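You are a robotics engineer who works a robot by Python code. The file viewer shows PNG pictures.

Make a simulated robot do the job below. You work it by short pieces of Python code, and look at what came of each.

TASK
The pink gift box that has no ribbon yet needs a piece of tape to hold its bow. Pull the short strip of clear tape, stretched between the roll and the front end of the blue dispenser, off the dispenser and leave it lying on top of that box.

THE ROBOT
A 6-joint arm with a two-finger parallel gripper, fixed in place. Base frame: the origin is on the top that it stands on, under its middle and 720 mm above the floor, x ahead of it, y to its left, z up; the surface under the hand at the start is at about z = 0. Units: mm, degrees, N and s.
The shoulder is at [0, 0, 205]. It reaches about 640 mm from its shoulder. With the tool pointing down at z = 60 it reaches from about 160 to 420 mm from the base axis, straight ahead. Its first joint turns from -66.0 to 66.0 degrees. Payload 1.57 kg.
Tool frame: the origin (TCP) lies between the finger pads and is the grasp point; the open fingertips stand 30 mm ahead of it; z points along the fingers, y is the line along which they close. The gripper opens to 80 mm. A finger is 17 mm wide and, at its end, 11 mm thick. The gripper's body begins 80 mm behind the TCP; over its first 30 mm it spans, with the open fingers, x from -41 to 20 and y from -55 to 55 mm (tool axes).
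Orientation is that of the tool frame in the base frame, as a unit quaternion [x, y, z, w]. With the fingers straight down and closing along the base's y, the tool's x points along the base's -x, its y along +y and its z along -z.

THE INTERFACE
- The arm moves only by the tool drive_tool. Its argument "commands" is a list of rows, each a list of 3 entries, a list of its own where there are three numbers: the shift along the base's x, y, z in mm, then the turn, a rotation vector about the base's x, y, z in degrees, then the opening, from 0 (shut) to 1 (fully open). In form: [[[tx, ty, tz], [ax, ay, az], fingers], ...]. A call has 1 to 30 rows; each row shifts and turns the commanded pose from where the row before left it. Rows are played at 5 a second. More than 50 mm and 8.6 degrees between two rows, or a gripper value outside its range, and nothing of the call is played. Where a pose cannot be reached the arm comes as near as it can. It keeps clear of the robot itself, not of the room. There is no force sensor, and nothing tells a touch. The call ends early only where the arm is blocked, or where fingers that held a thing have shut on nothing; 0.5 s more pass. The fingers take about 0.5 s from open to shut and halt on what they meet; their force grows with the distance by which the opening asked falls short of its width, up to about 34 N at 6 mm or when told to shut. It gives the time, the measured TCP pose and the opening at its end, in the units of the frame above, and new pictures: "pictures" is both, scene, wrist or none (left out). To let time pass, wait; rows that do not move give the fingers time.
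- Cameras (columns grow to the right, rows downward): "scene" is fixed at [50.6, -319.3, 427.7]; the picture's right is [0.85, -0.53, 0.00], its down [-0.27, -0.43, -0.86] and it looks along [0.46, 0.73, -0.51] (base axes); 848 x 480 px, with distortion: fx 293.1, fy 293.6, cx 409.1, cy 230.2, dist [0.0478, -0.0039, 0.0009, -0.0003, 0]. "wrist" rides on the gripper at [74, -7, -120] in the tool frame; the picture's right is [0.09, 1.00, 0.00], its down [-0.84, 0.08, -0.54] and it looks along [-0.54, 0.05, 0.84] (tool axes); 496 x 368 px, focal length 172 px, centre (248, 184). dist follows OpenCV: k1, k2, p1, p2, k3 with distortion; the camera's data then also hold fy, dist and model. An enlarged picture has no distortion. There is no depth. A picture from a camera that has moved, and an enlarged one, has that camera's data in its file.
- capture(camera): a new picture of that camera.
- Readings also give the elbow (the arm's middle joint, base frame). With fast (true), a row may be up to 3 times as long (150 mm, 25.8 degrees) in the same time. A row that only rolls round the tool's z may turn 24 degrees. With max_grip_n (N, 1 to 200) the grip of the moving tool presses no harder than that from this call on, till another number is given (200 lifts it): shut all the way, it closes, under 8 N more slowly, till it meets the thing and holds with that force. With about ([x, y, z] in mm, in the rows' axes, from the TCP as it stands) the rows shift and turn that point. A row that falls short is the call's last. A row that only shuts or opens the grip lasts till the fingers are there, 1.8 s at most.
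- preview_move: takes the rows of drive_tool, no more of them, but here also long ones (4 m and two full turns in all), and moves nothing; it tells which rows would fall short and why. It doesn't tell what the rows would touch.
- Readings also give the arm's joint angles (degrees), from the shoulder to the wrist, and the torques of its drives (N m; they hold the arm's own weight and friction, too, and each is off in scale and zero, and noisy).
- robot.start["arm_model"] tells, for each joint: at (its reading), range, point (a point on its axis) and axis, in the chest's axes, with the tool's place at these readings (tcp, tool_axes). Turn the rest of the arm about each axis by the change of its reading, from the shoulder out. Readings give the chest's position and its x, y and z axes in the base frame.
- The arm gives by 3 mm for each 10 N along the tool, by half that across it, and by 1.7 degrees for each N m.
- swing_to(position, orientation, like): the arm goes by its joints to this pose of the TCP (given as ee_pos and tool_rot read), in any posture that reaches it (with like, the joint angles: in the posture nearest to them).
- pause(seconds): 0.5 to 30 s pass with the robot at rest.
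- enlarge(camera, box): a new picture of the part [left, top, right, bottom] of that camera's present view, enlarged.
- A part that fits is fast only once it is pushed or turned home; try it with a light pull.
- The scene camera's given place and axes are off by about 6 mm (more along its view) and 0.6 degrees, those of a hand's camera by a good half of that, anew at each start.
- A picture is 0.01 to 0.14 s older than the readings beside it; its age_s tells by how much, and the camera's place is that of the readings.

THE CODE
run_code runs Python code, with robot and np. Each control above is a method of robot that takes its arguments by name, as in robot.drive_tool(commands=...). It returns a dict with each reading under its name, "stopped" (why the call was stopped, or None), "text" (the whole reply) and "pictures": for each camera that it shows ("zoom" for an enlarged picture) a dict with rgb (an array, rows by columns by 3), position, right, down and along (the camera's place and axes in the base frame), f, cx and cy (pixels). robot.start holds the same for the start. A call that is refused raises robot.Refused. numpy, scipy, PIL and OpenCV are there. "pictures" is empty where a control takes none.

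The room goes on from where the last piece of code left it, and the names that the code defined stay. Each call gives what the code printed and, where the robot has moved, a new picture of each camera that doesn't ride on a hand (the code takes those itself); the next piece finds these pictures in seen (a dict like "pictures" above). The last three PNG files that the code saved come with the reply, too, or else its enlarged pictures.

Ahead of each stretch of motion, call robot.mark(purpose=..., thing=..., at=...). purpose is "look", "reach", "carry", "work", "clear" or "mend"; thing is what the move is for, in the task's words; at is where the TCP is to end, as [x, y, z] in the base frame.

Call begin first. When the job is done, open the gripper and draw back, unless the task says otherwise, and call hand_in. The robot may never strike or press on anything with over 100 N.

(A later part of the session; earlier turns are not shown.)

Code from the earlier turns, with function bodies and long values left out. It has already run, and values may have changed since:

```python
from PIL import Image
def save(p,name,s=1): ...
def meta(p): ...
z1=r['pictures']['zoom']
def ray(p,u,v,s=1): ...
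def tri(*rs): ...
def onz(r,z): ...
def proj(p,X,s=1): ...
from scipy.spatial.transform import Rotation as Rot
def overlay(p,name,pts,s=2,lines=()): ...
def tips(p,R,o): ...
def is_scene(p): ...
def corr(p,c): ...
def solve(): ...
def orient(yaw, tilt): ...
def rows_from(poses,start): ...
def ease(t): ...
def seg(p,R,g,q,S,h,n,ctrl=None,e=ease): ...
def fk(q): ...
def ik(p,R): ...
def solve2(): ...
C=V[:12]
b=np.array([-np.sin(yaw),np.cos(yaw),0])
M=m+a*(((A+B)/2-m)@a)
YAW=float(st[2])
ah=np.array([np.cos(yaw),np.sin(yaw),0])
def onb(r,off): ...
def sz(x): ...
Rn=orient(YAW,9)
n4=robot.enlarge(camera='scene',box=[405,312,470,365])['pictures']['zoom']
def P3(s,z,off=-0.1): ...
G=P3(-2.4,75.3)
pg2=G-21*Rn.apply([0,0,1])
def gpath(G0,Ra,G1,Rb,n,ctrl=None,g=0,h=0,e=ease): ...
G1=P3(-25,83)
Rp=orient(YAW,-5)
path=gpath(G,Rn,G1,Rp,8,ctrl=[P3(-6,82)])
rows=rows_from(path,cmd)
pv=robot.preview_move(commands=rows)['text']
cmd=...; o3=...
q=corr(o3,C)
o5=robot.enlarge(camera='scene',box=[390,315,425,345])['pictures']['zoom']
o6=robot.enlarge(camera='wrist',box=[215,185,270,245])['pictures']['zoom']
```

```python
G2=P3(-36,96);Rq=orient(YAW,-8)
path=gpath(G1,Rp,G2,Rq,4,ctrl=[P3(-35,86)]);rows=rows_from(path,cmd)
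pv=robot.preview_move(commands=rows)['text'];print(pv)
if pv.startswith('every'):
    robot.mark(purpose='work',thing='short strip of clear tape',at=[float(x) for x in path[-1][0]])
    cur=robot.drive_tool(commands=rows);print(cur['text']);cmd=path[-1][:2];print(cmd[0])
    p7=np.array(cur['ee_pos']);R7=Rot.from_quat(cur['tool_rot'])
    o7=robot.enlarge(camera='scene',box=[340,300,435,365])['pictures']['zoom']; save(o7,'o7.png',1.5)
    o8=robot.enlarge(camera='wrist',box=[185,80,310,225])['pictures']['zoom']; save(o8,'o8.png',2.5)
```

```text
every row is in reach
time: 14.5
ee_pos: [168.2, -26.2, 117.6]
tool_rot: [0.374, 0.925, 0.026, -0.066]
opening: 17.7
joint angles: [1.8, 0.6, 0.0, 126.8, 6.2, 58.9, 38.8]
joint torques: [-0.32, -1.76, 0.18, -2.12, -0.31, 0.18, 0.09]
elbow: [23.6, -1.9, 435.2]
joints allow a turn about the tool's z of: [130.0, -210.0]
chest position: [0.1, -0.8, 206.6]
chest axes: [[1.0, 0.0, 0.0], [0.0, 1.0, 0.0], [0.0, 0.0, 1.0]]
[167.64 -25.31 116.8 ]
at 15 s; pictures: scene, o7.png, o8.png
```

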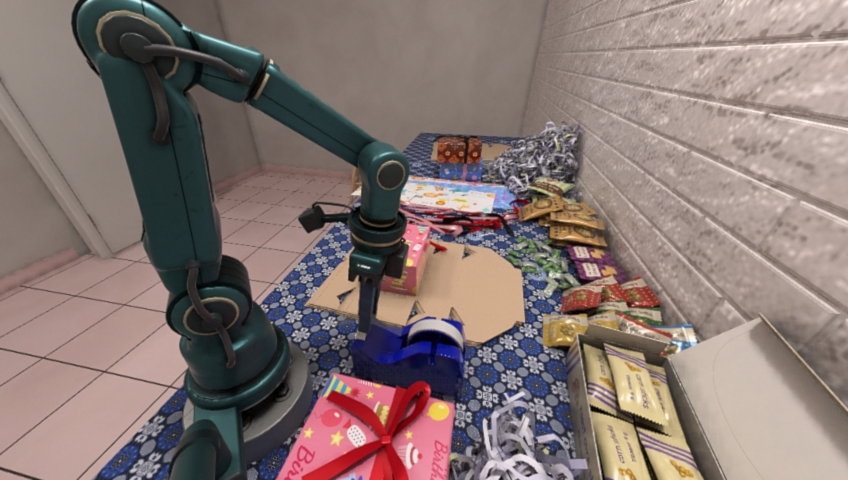

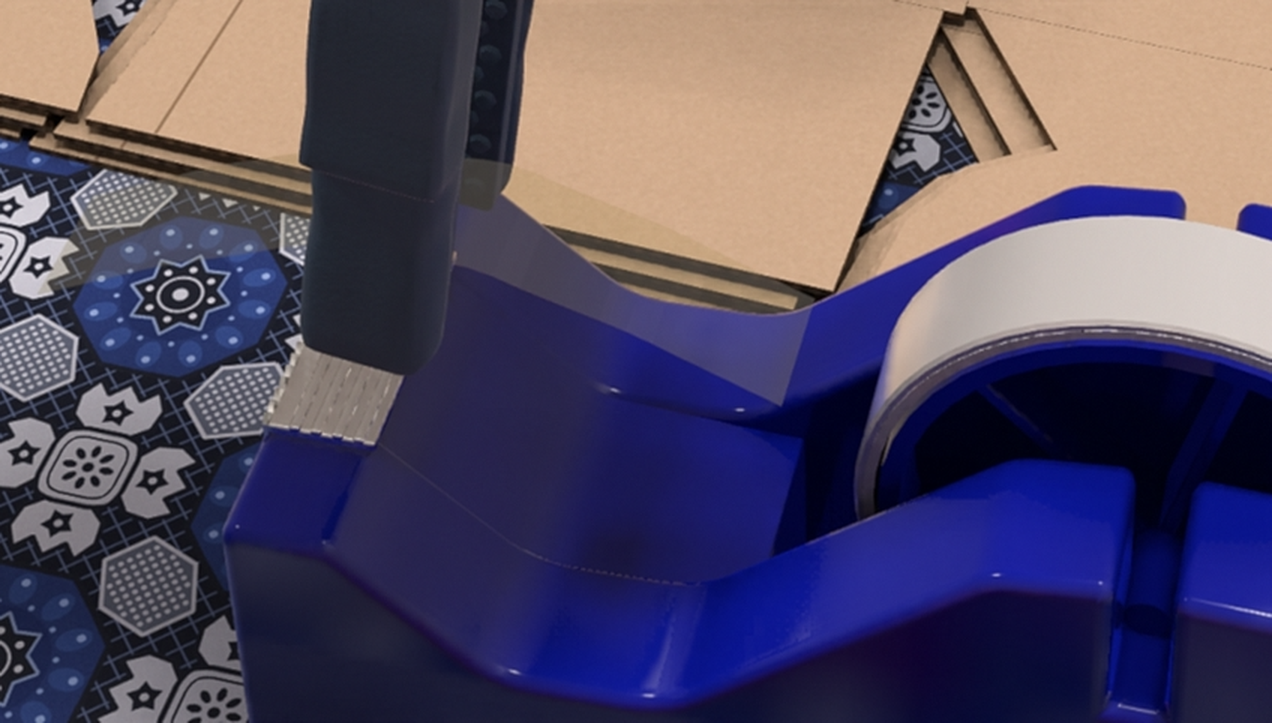

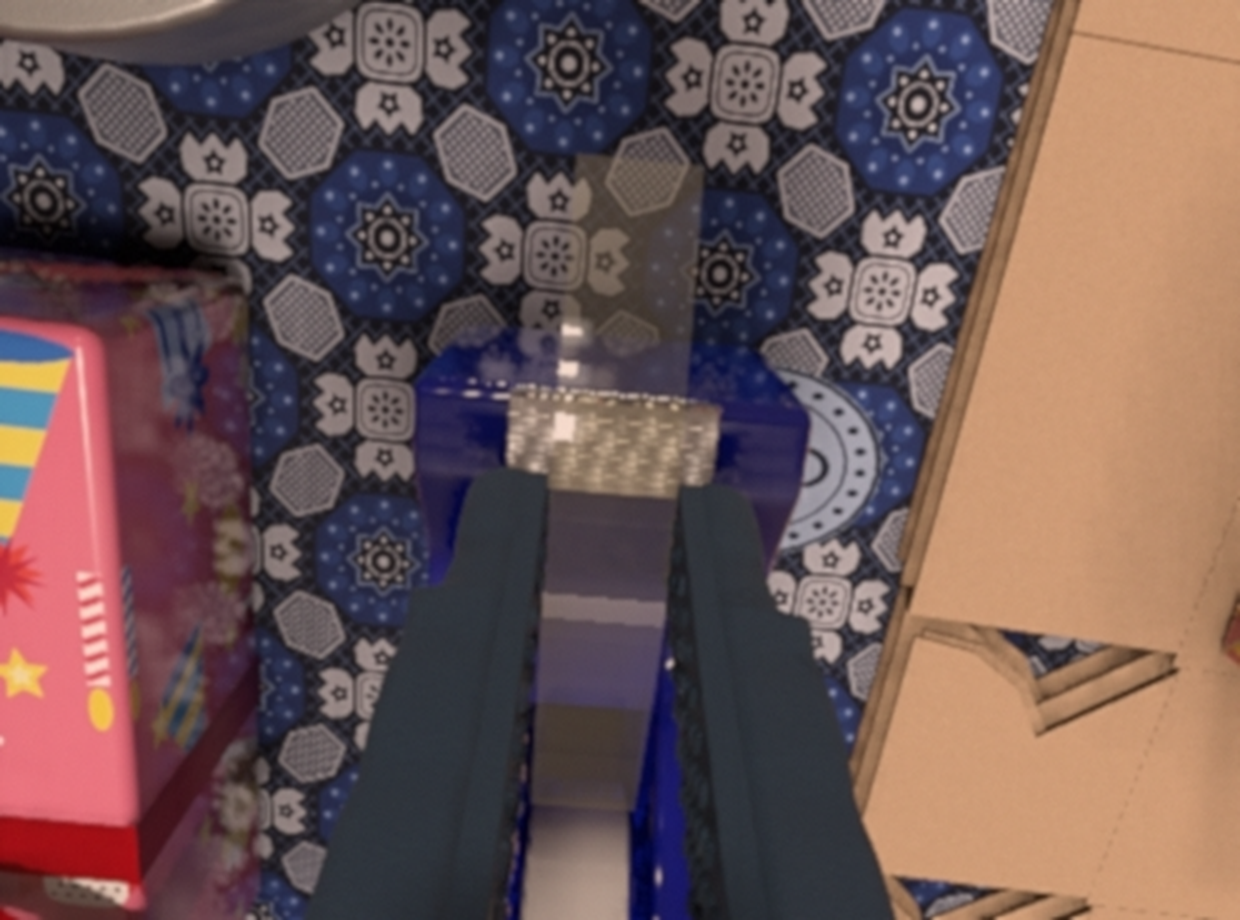

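```python
G3=np.array([314.5,149,100.5]);Rb=orient(45,-6)
n=20;path=[]
rv=(Rb*Rq.inv()).as_rotvec()
pos=seg(G2,Rq,0,G3,Rb,0,n,ctrl=[G2+[0,8,70],np.array([305,138,172.]),G3+[0,0,35]],e=lambda t:1-(1-ease(t))**1.15)
for i,(x,_,_) in enumerate(pos,1):
    R=Rot.from_rotvec(rv*ease(min(1,i/17)))*Rq
    path.append((x-21*R.apply([0,0,1]),R,0));print(x.round(0),end=' ')
rows=rows_from(path,cmd)
print(max(np.linalg.norm(r[0]) for r in rows),max(np.linalg.norm(r[1]) for r in rows))
pv=robot.preview_move(commands=rows)['text'];print(pv)
if pv.startswith('every'):
    robot.mark(purpose='carry',thing='short strip of clear tape, onto the pink gift box that has no ribbon',at=[float(x) for x in path[-1][0]])
    cur=robot.drive_tool(commands=rows);print(cur['text']);cmd=path[-1][:2];print(cmd[0])
    p8=np.array(cur['ee_pos']);R8=Rot.from_quat(cur['tool_rot'])
    u1=robot.enlarge(camera='scene',box=[350,212,440,277])['pictures']['zoom']; save(u1,'u1.png',1.5)
    u2=robot.enlarge(camera='wrist',box=[160,50,340,240])['pictures']['zoom']; save(u2,'u2.png',2.5)
```

```text
[166. -23.  98.] [166. -21. 105.] [169. -17. 114.] [176.  -9. 124.] [186.   4. 134.] [201.  21. 143.] [219.  42. 149.] [239.  64. 152.] [258.  86. 153.] [275. 105. 150.] [289. 120. 145.] [299. 132. 139.] [306. 140. 131.] [311. 145. 124.] [313. 147. 117.] [314. 148. 111.] [314. 149. 106.] [314. 149. 103.] [314. 149. 101.] [314. 149. 100.] 29.957062813692787 7.862099031037034
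every row is in reach
time: 18.8
ee_pos: [316.4, 150.9, 121.7]
tool_rot: [-0.383, 0.922, -0.023, -0.047]
opening: 17.7
joint angles: [-33.2, 43.7, 0.0, 59.1, -1.6, 82.9, -11.8]
joint torques: [0.16, -6.55, 0.1, -1.98, -0.48, 0.0, 0.05]
elbow: [145.7, 95.4, 355.8]
joints allow a turn about the tool's z of: [180.0, -160.0]
chest position: [0.1, -0.8, 206.6]
chest axes: [[1.0, 0.0, 0.0], [0.0, 1.0, 0.0], [0.0, 0.0, 1.0]]
[316.05 150.55 121.38]
at 19 s; pictures: scene, u1.png, u2.png
```

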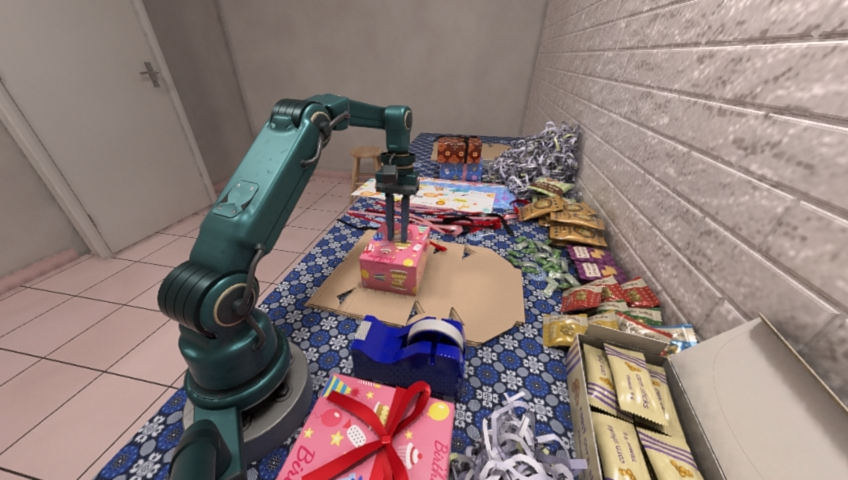

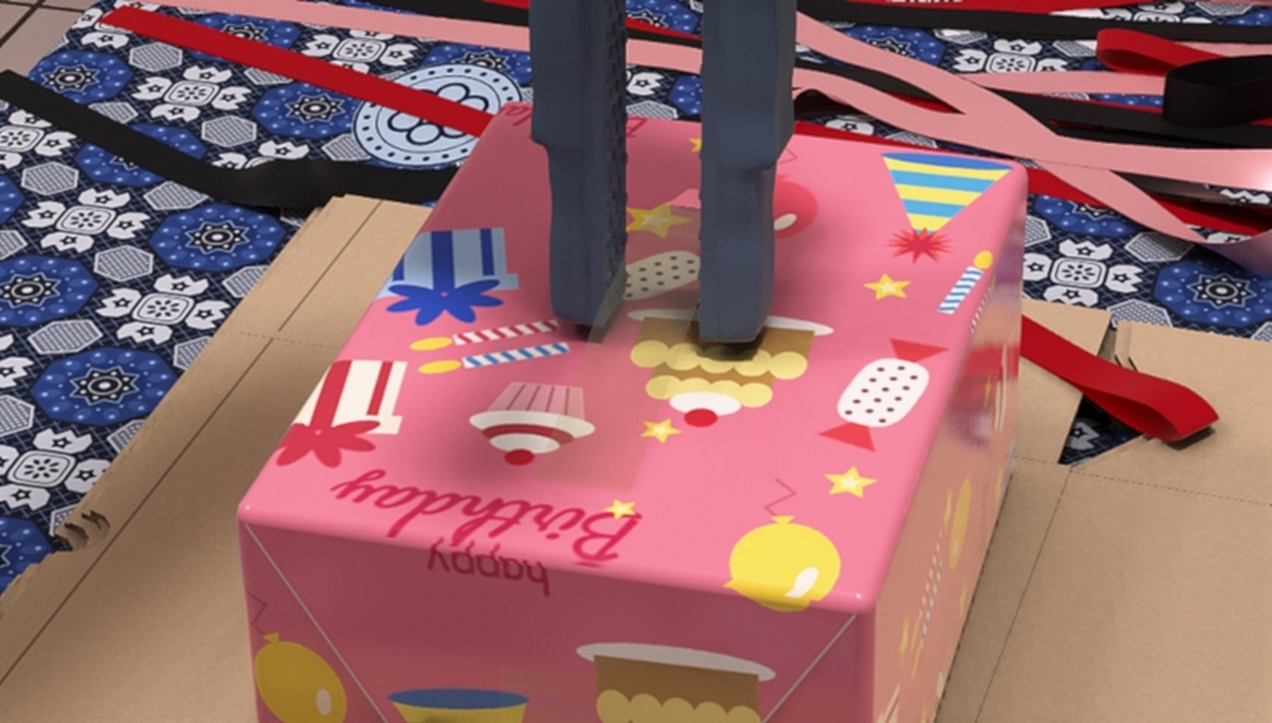

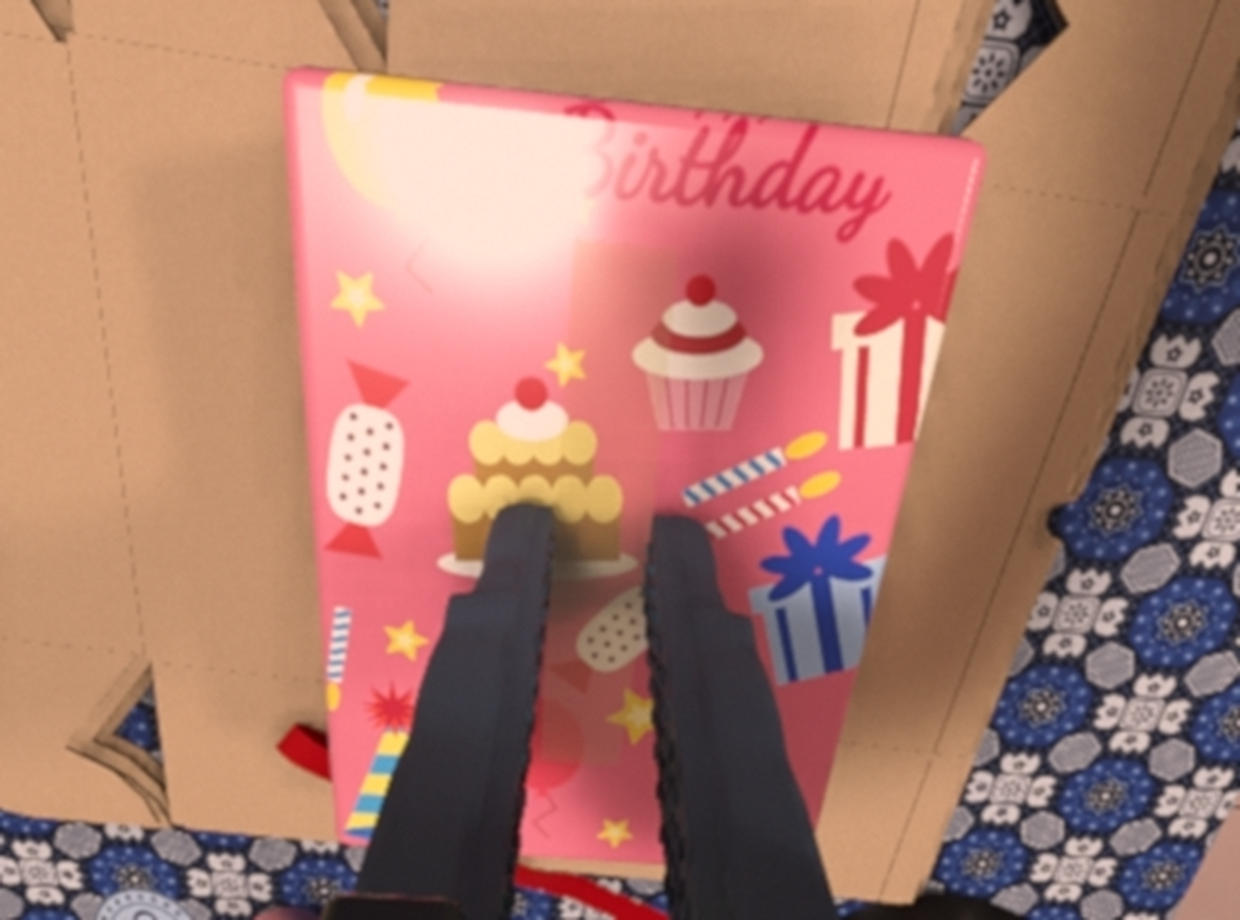

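```python
pe=np.array([292,128,200.]);Re=orient(45,0)
path=[(cmd[0],cmd[1],.55)]+seg(*cmd,.55,pe,Re,1,7,ctrl=[cmd[0]+[0,0,45]])
rows=rows_from(path,cmd)
pv=robot.preview_move(commands=rows)['text'];print(pv)
if pv.startswith('every'):
    robot.mark(purpose='clear',thing='short strip of clear tape',at=[float(x) for x in pe])
    cur=robot.drive_tool(commands=rows);print(cur['text']);cmd=path[-1][:2]
    v1=robot.enlarge(camera='scene',box=[350,212,440,277])['pictures']['zoom']; save(v1,'v1.png',1.5)
    v2=robot.enlarge(camera='wrist',box=[185,70,315,210])['pictures']['zoom']; save(v2,'v2.png',2.5)
    v3=robot.enlarge(camera='scene',box=[340,295,480,400])['pictures']['zoom']; save(v3,'v3.png',1)
```

```text
every row is in reach
time: 21.1
ee_pos: [291.6, 128.5, 201.1]
tool_rot: [-0.385, 0.923, 0.001, 0.0]
opening: 77.9
joint angles: [-30.9, 26.4, 0.0, 65.5, 0.1, 88.1, -14.3]
joint torques: [0.28, -4.82, 0.19, -2.56, -0.44, 0.08, 0.01]
elbow: [106.3, 62.2, 397.8]
joints allow a turn about the tool's z of: [180.0, -150.0]
chest position: [0.1, -0.8, 206.6]
chest axes: [[1.0, 0.0, 0.0], [0.0, 1.0, 0.0], [0.0, 0.0, 1.0]]
at 21 s; pictures: scene, v1.png, v2.png, v3.png
```

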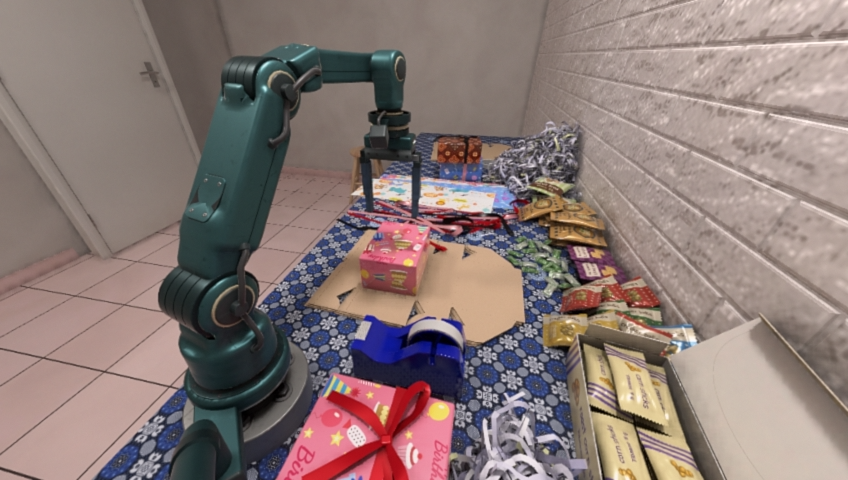

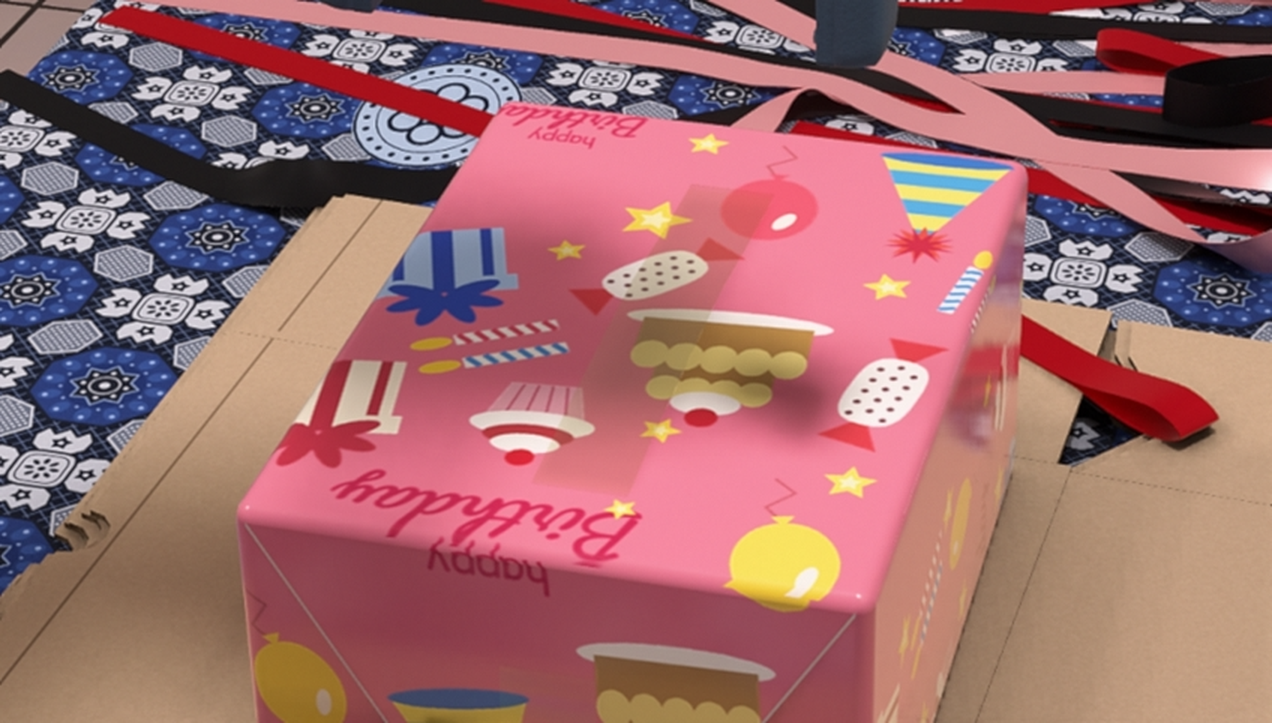

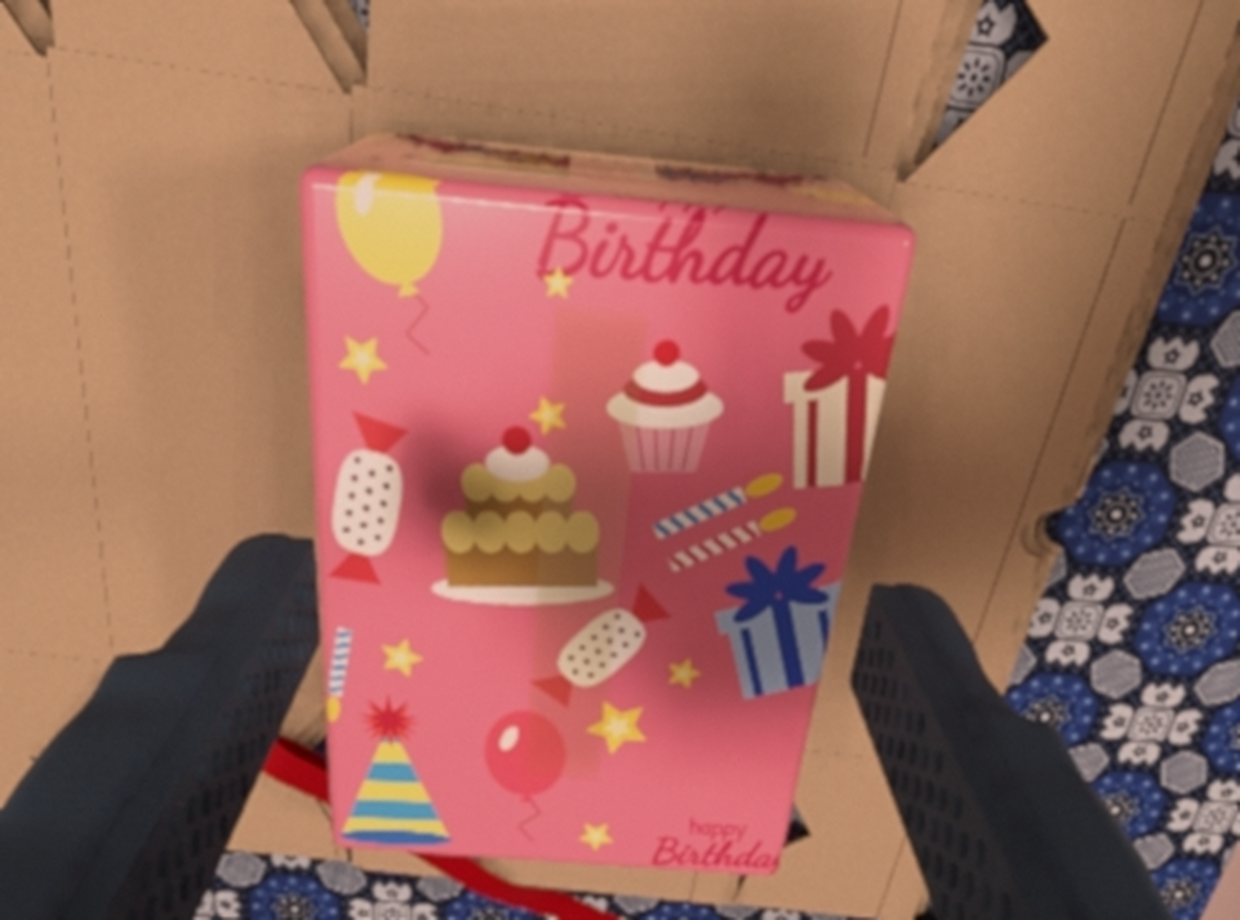

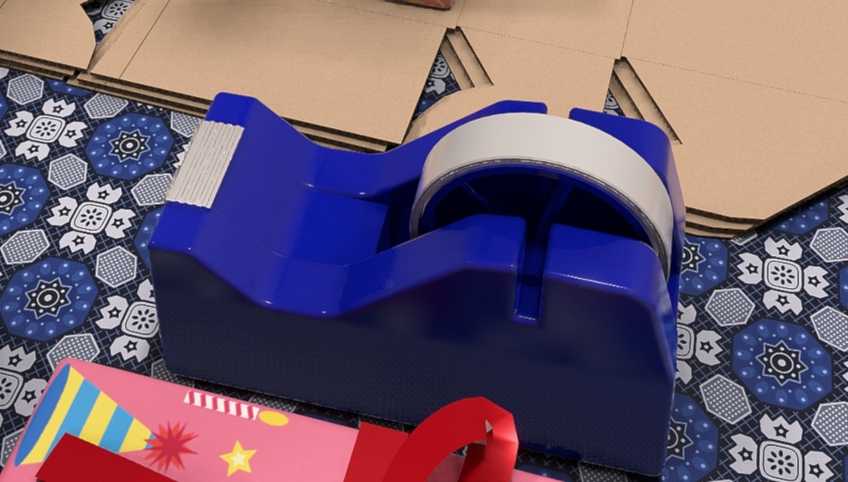

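```python
y3=robot.enlarge(camera='scene',box=[345,305,435,365])['pictures']['zoom']
y4=robot.enlarge(camera='scene',box=[405,312,470,365])['pictures']['zoom']
import cv2
def rect(p,off,s0=15,s1=120,z0=45,z1_=115,k=6):
    q=corr(p,C);S,Z=np.meshgrid(np.arange(s0,s1,1/k),np.arange(z1_,z0,-1/k))
    Xw=M[None,None]+S[...,None]*ah+off*b;Xw[...,2]=Z;d=Xw-q['position']
    u=q['cx']+q['f']*(d@q['right'])/(d@q['along']);v=q['cy']+q['f']*(d@q['down'])/(d@q['along'])
    im=cv2.remap(p['rgb'],u.astype(np.float32),v.astype(np.float32),cv2.INTER_CUBIC)
    return (255*(im/255)**.5).astype(np.uint8)
Image.fromarray(np.vstack([np.hstack([rect(z1,-9),rect(n4,-9)]),np.hstack([rect(o3,-9),rect(y4,-9)])])).save('r.png')
Image.fromarray((255*(y4['rgb']/255)**.55).astype(np.uint8)).resize((1272,723),Image.LANCZOS).save('y4.png')
s0=robot.start['pictures']['scene']['rgb'].astype(float).mean(2);s1=robot.capture(camera='scene')['pictures']['scene']['rgb'].astype(float).mean(2)
Image.fromarray(np.stack([s0,s1,s1],2).astype(np.uint8)).resize((1272,720)).save('all.png')
```

```text
at 21 s; pictures: r.png, y4.png, all.png
```

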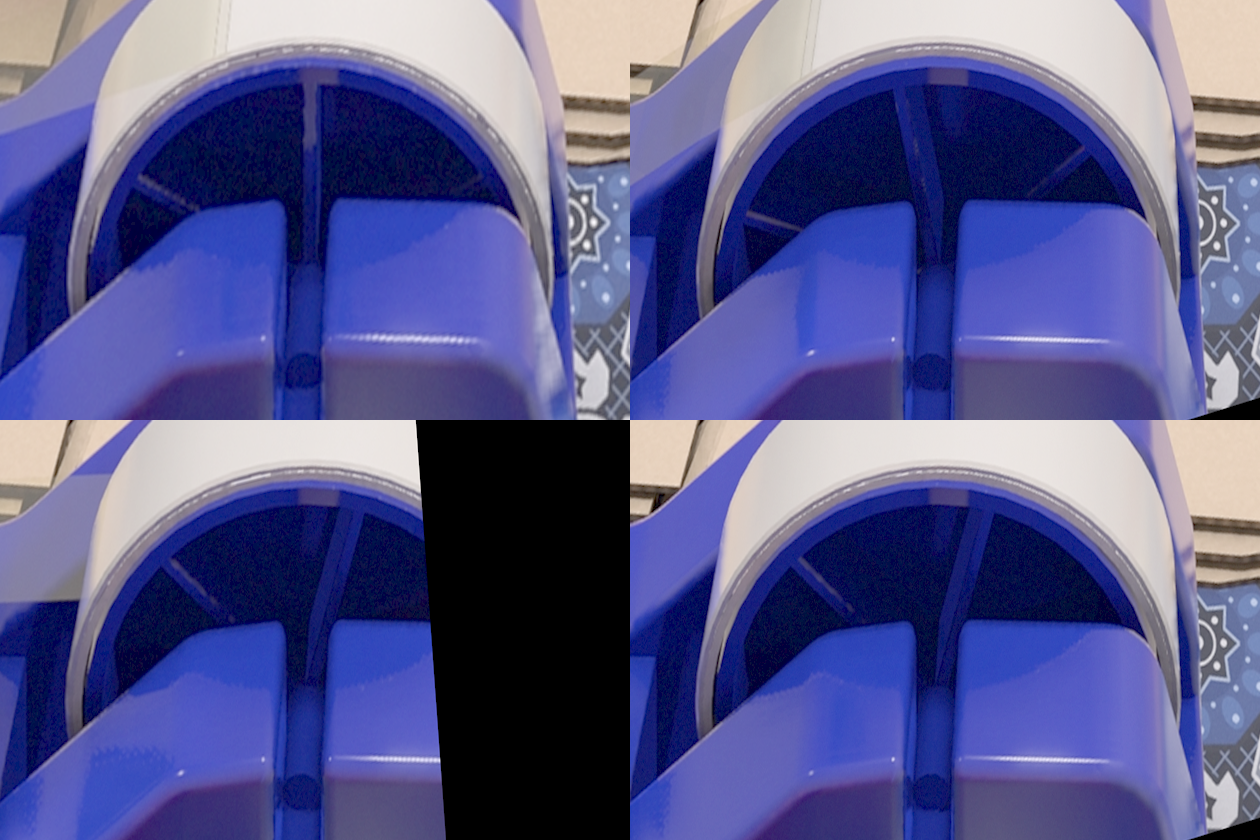

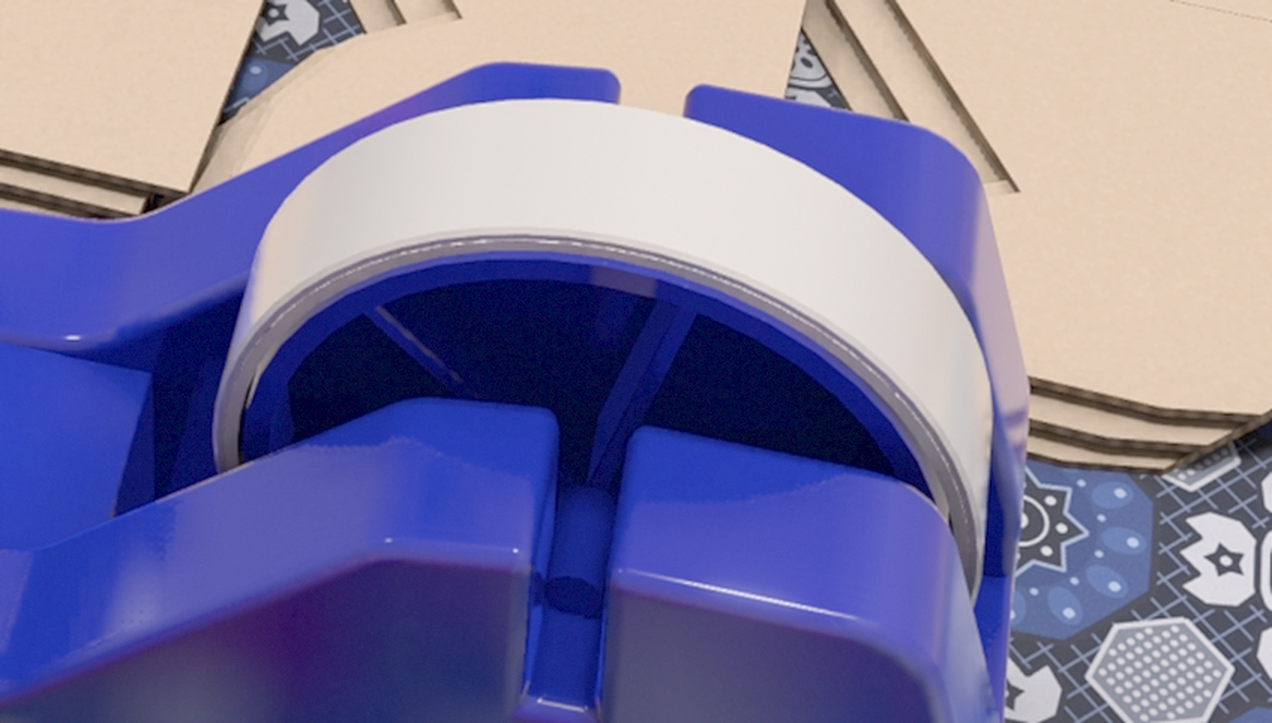

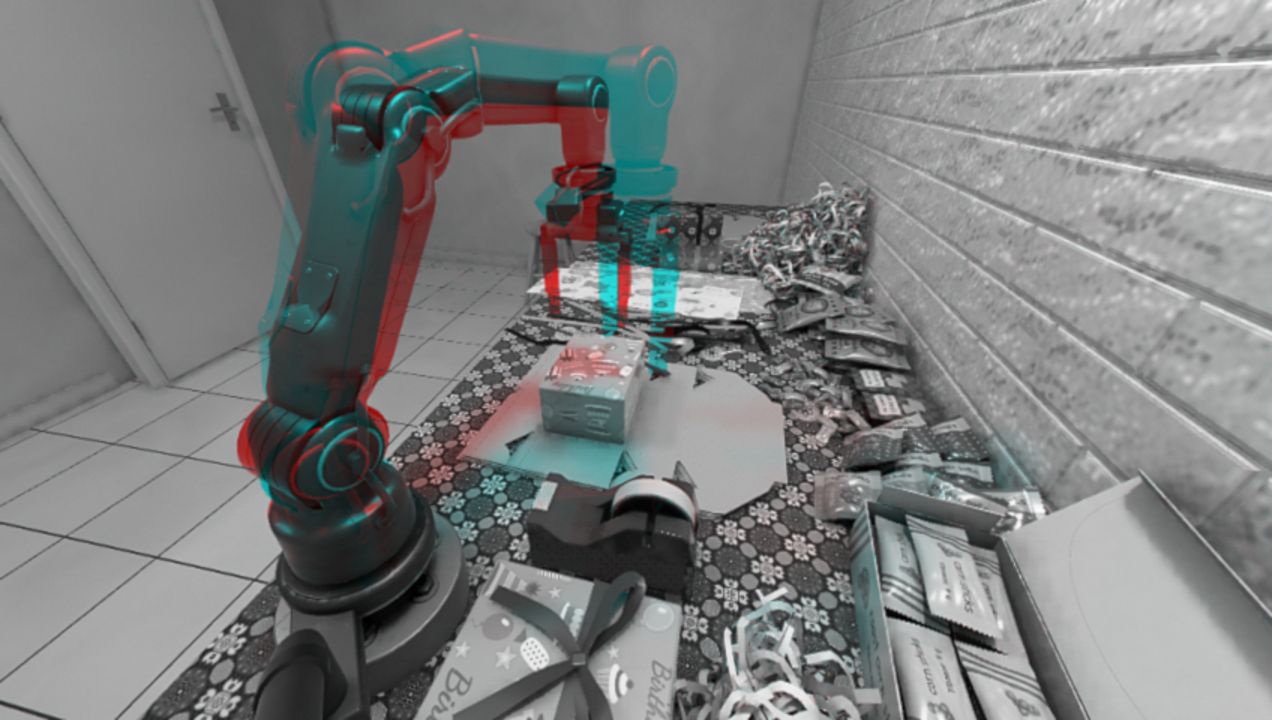

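Request:
hand_in()

```text
Handed in.
```

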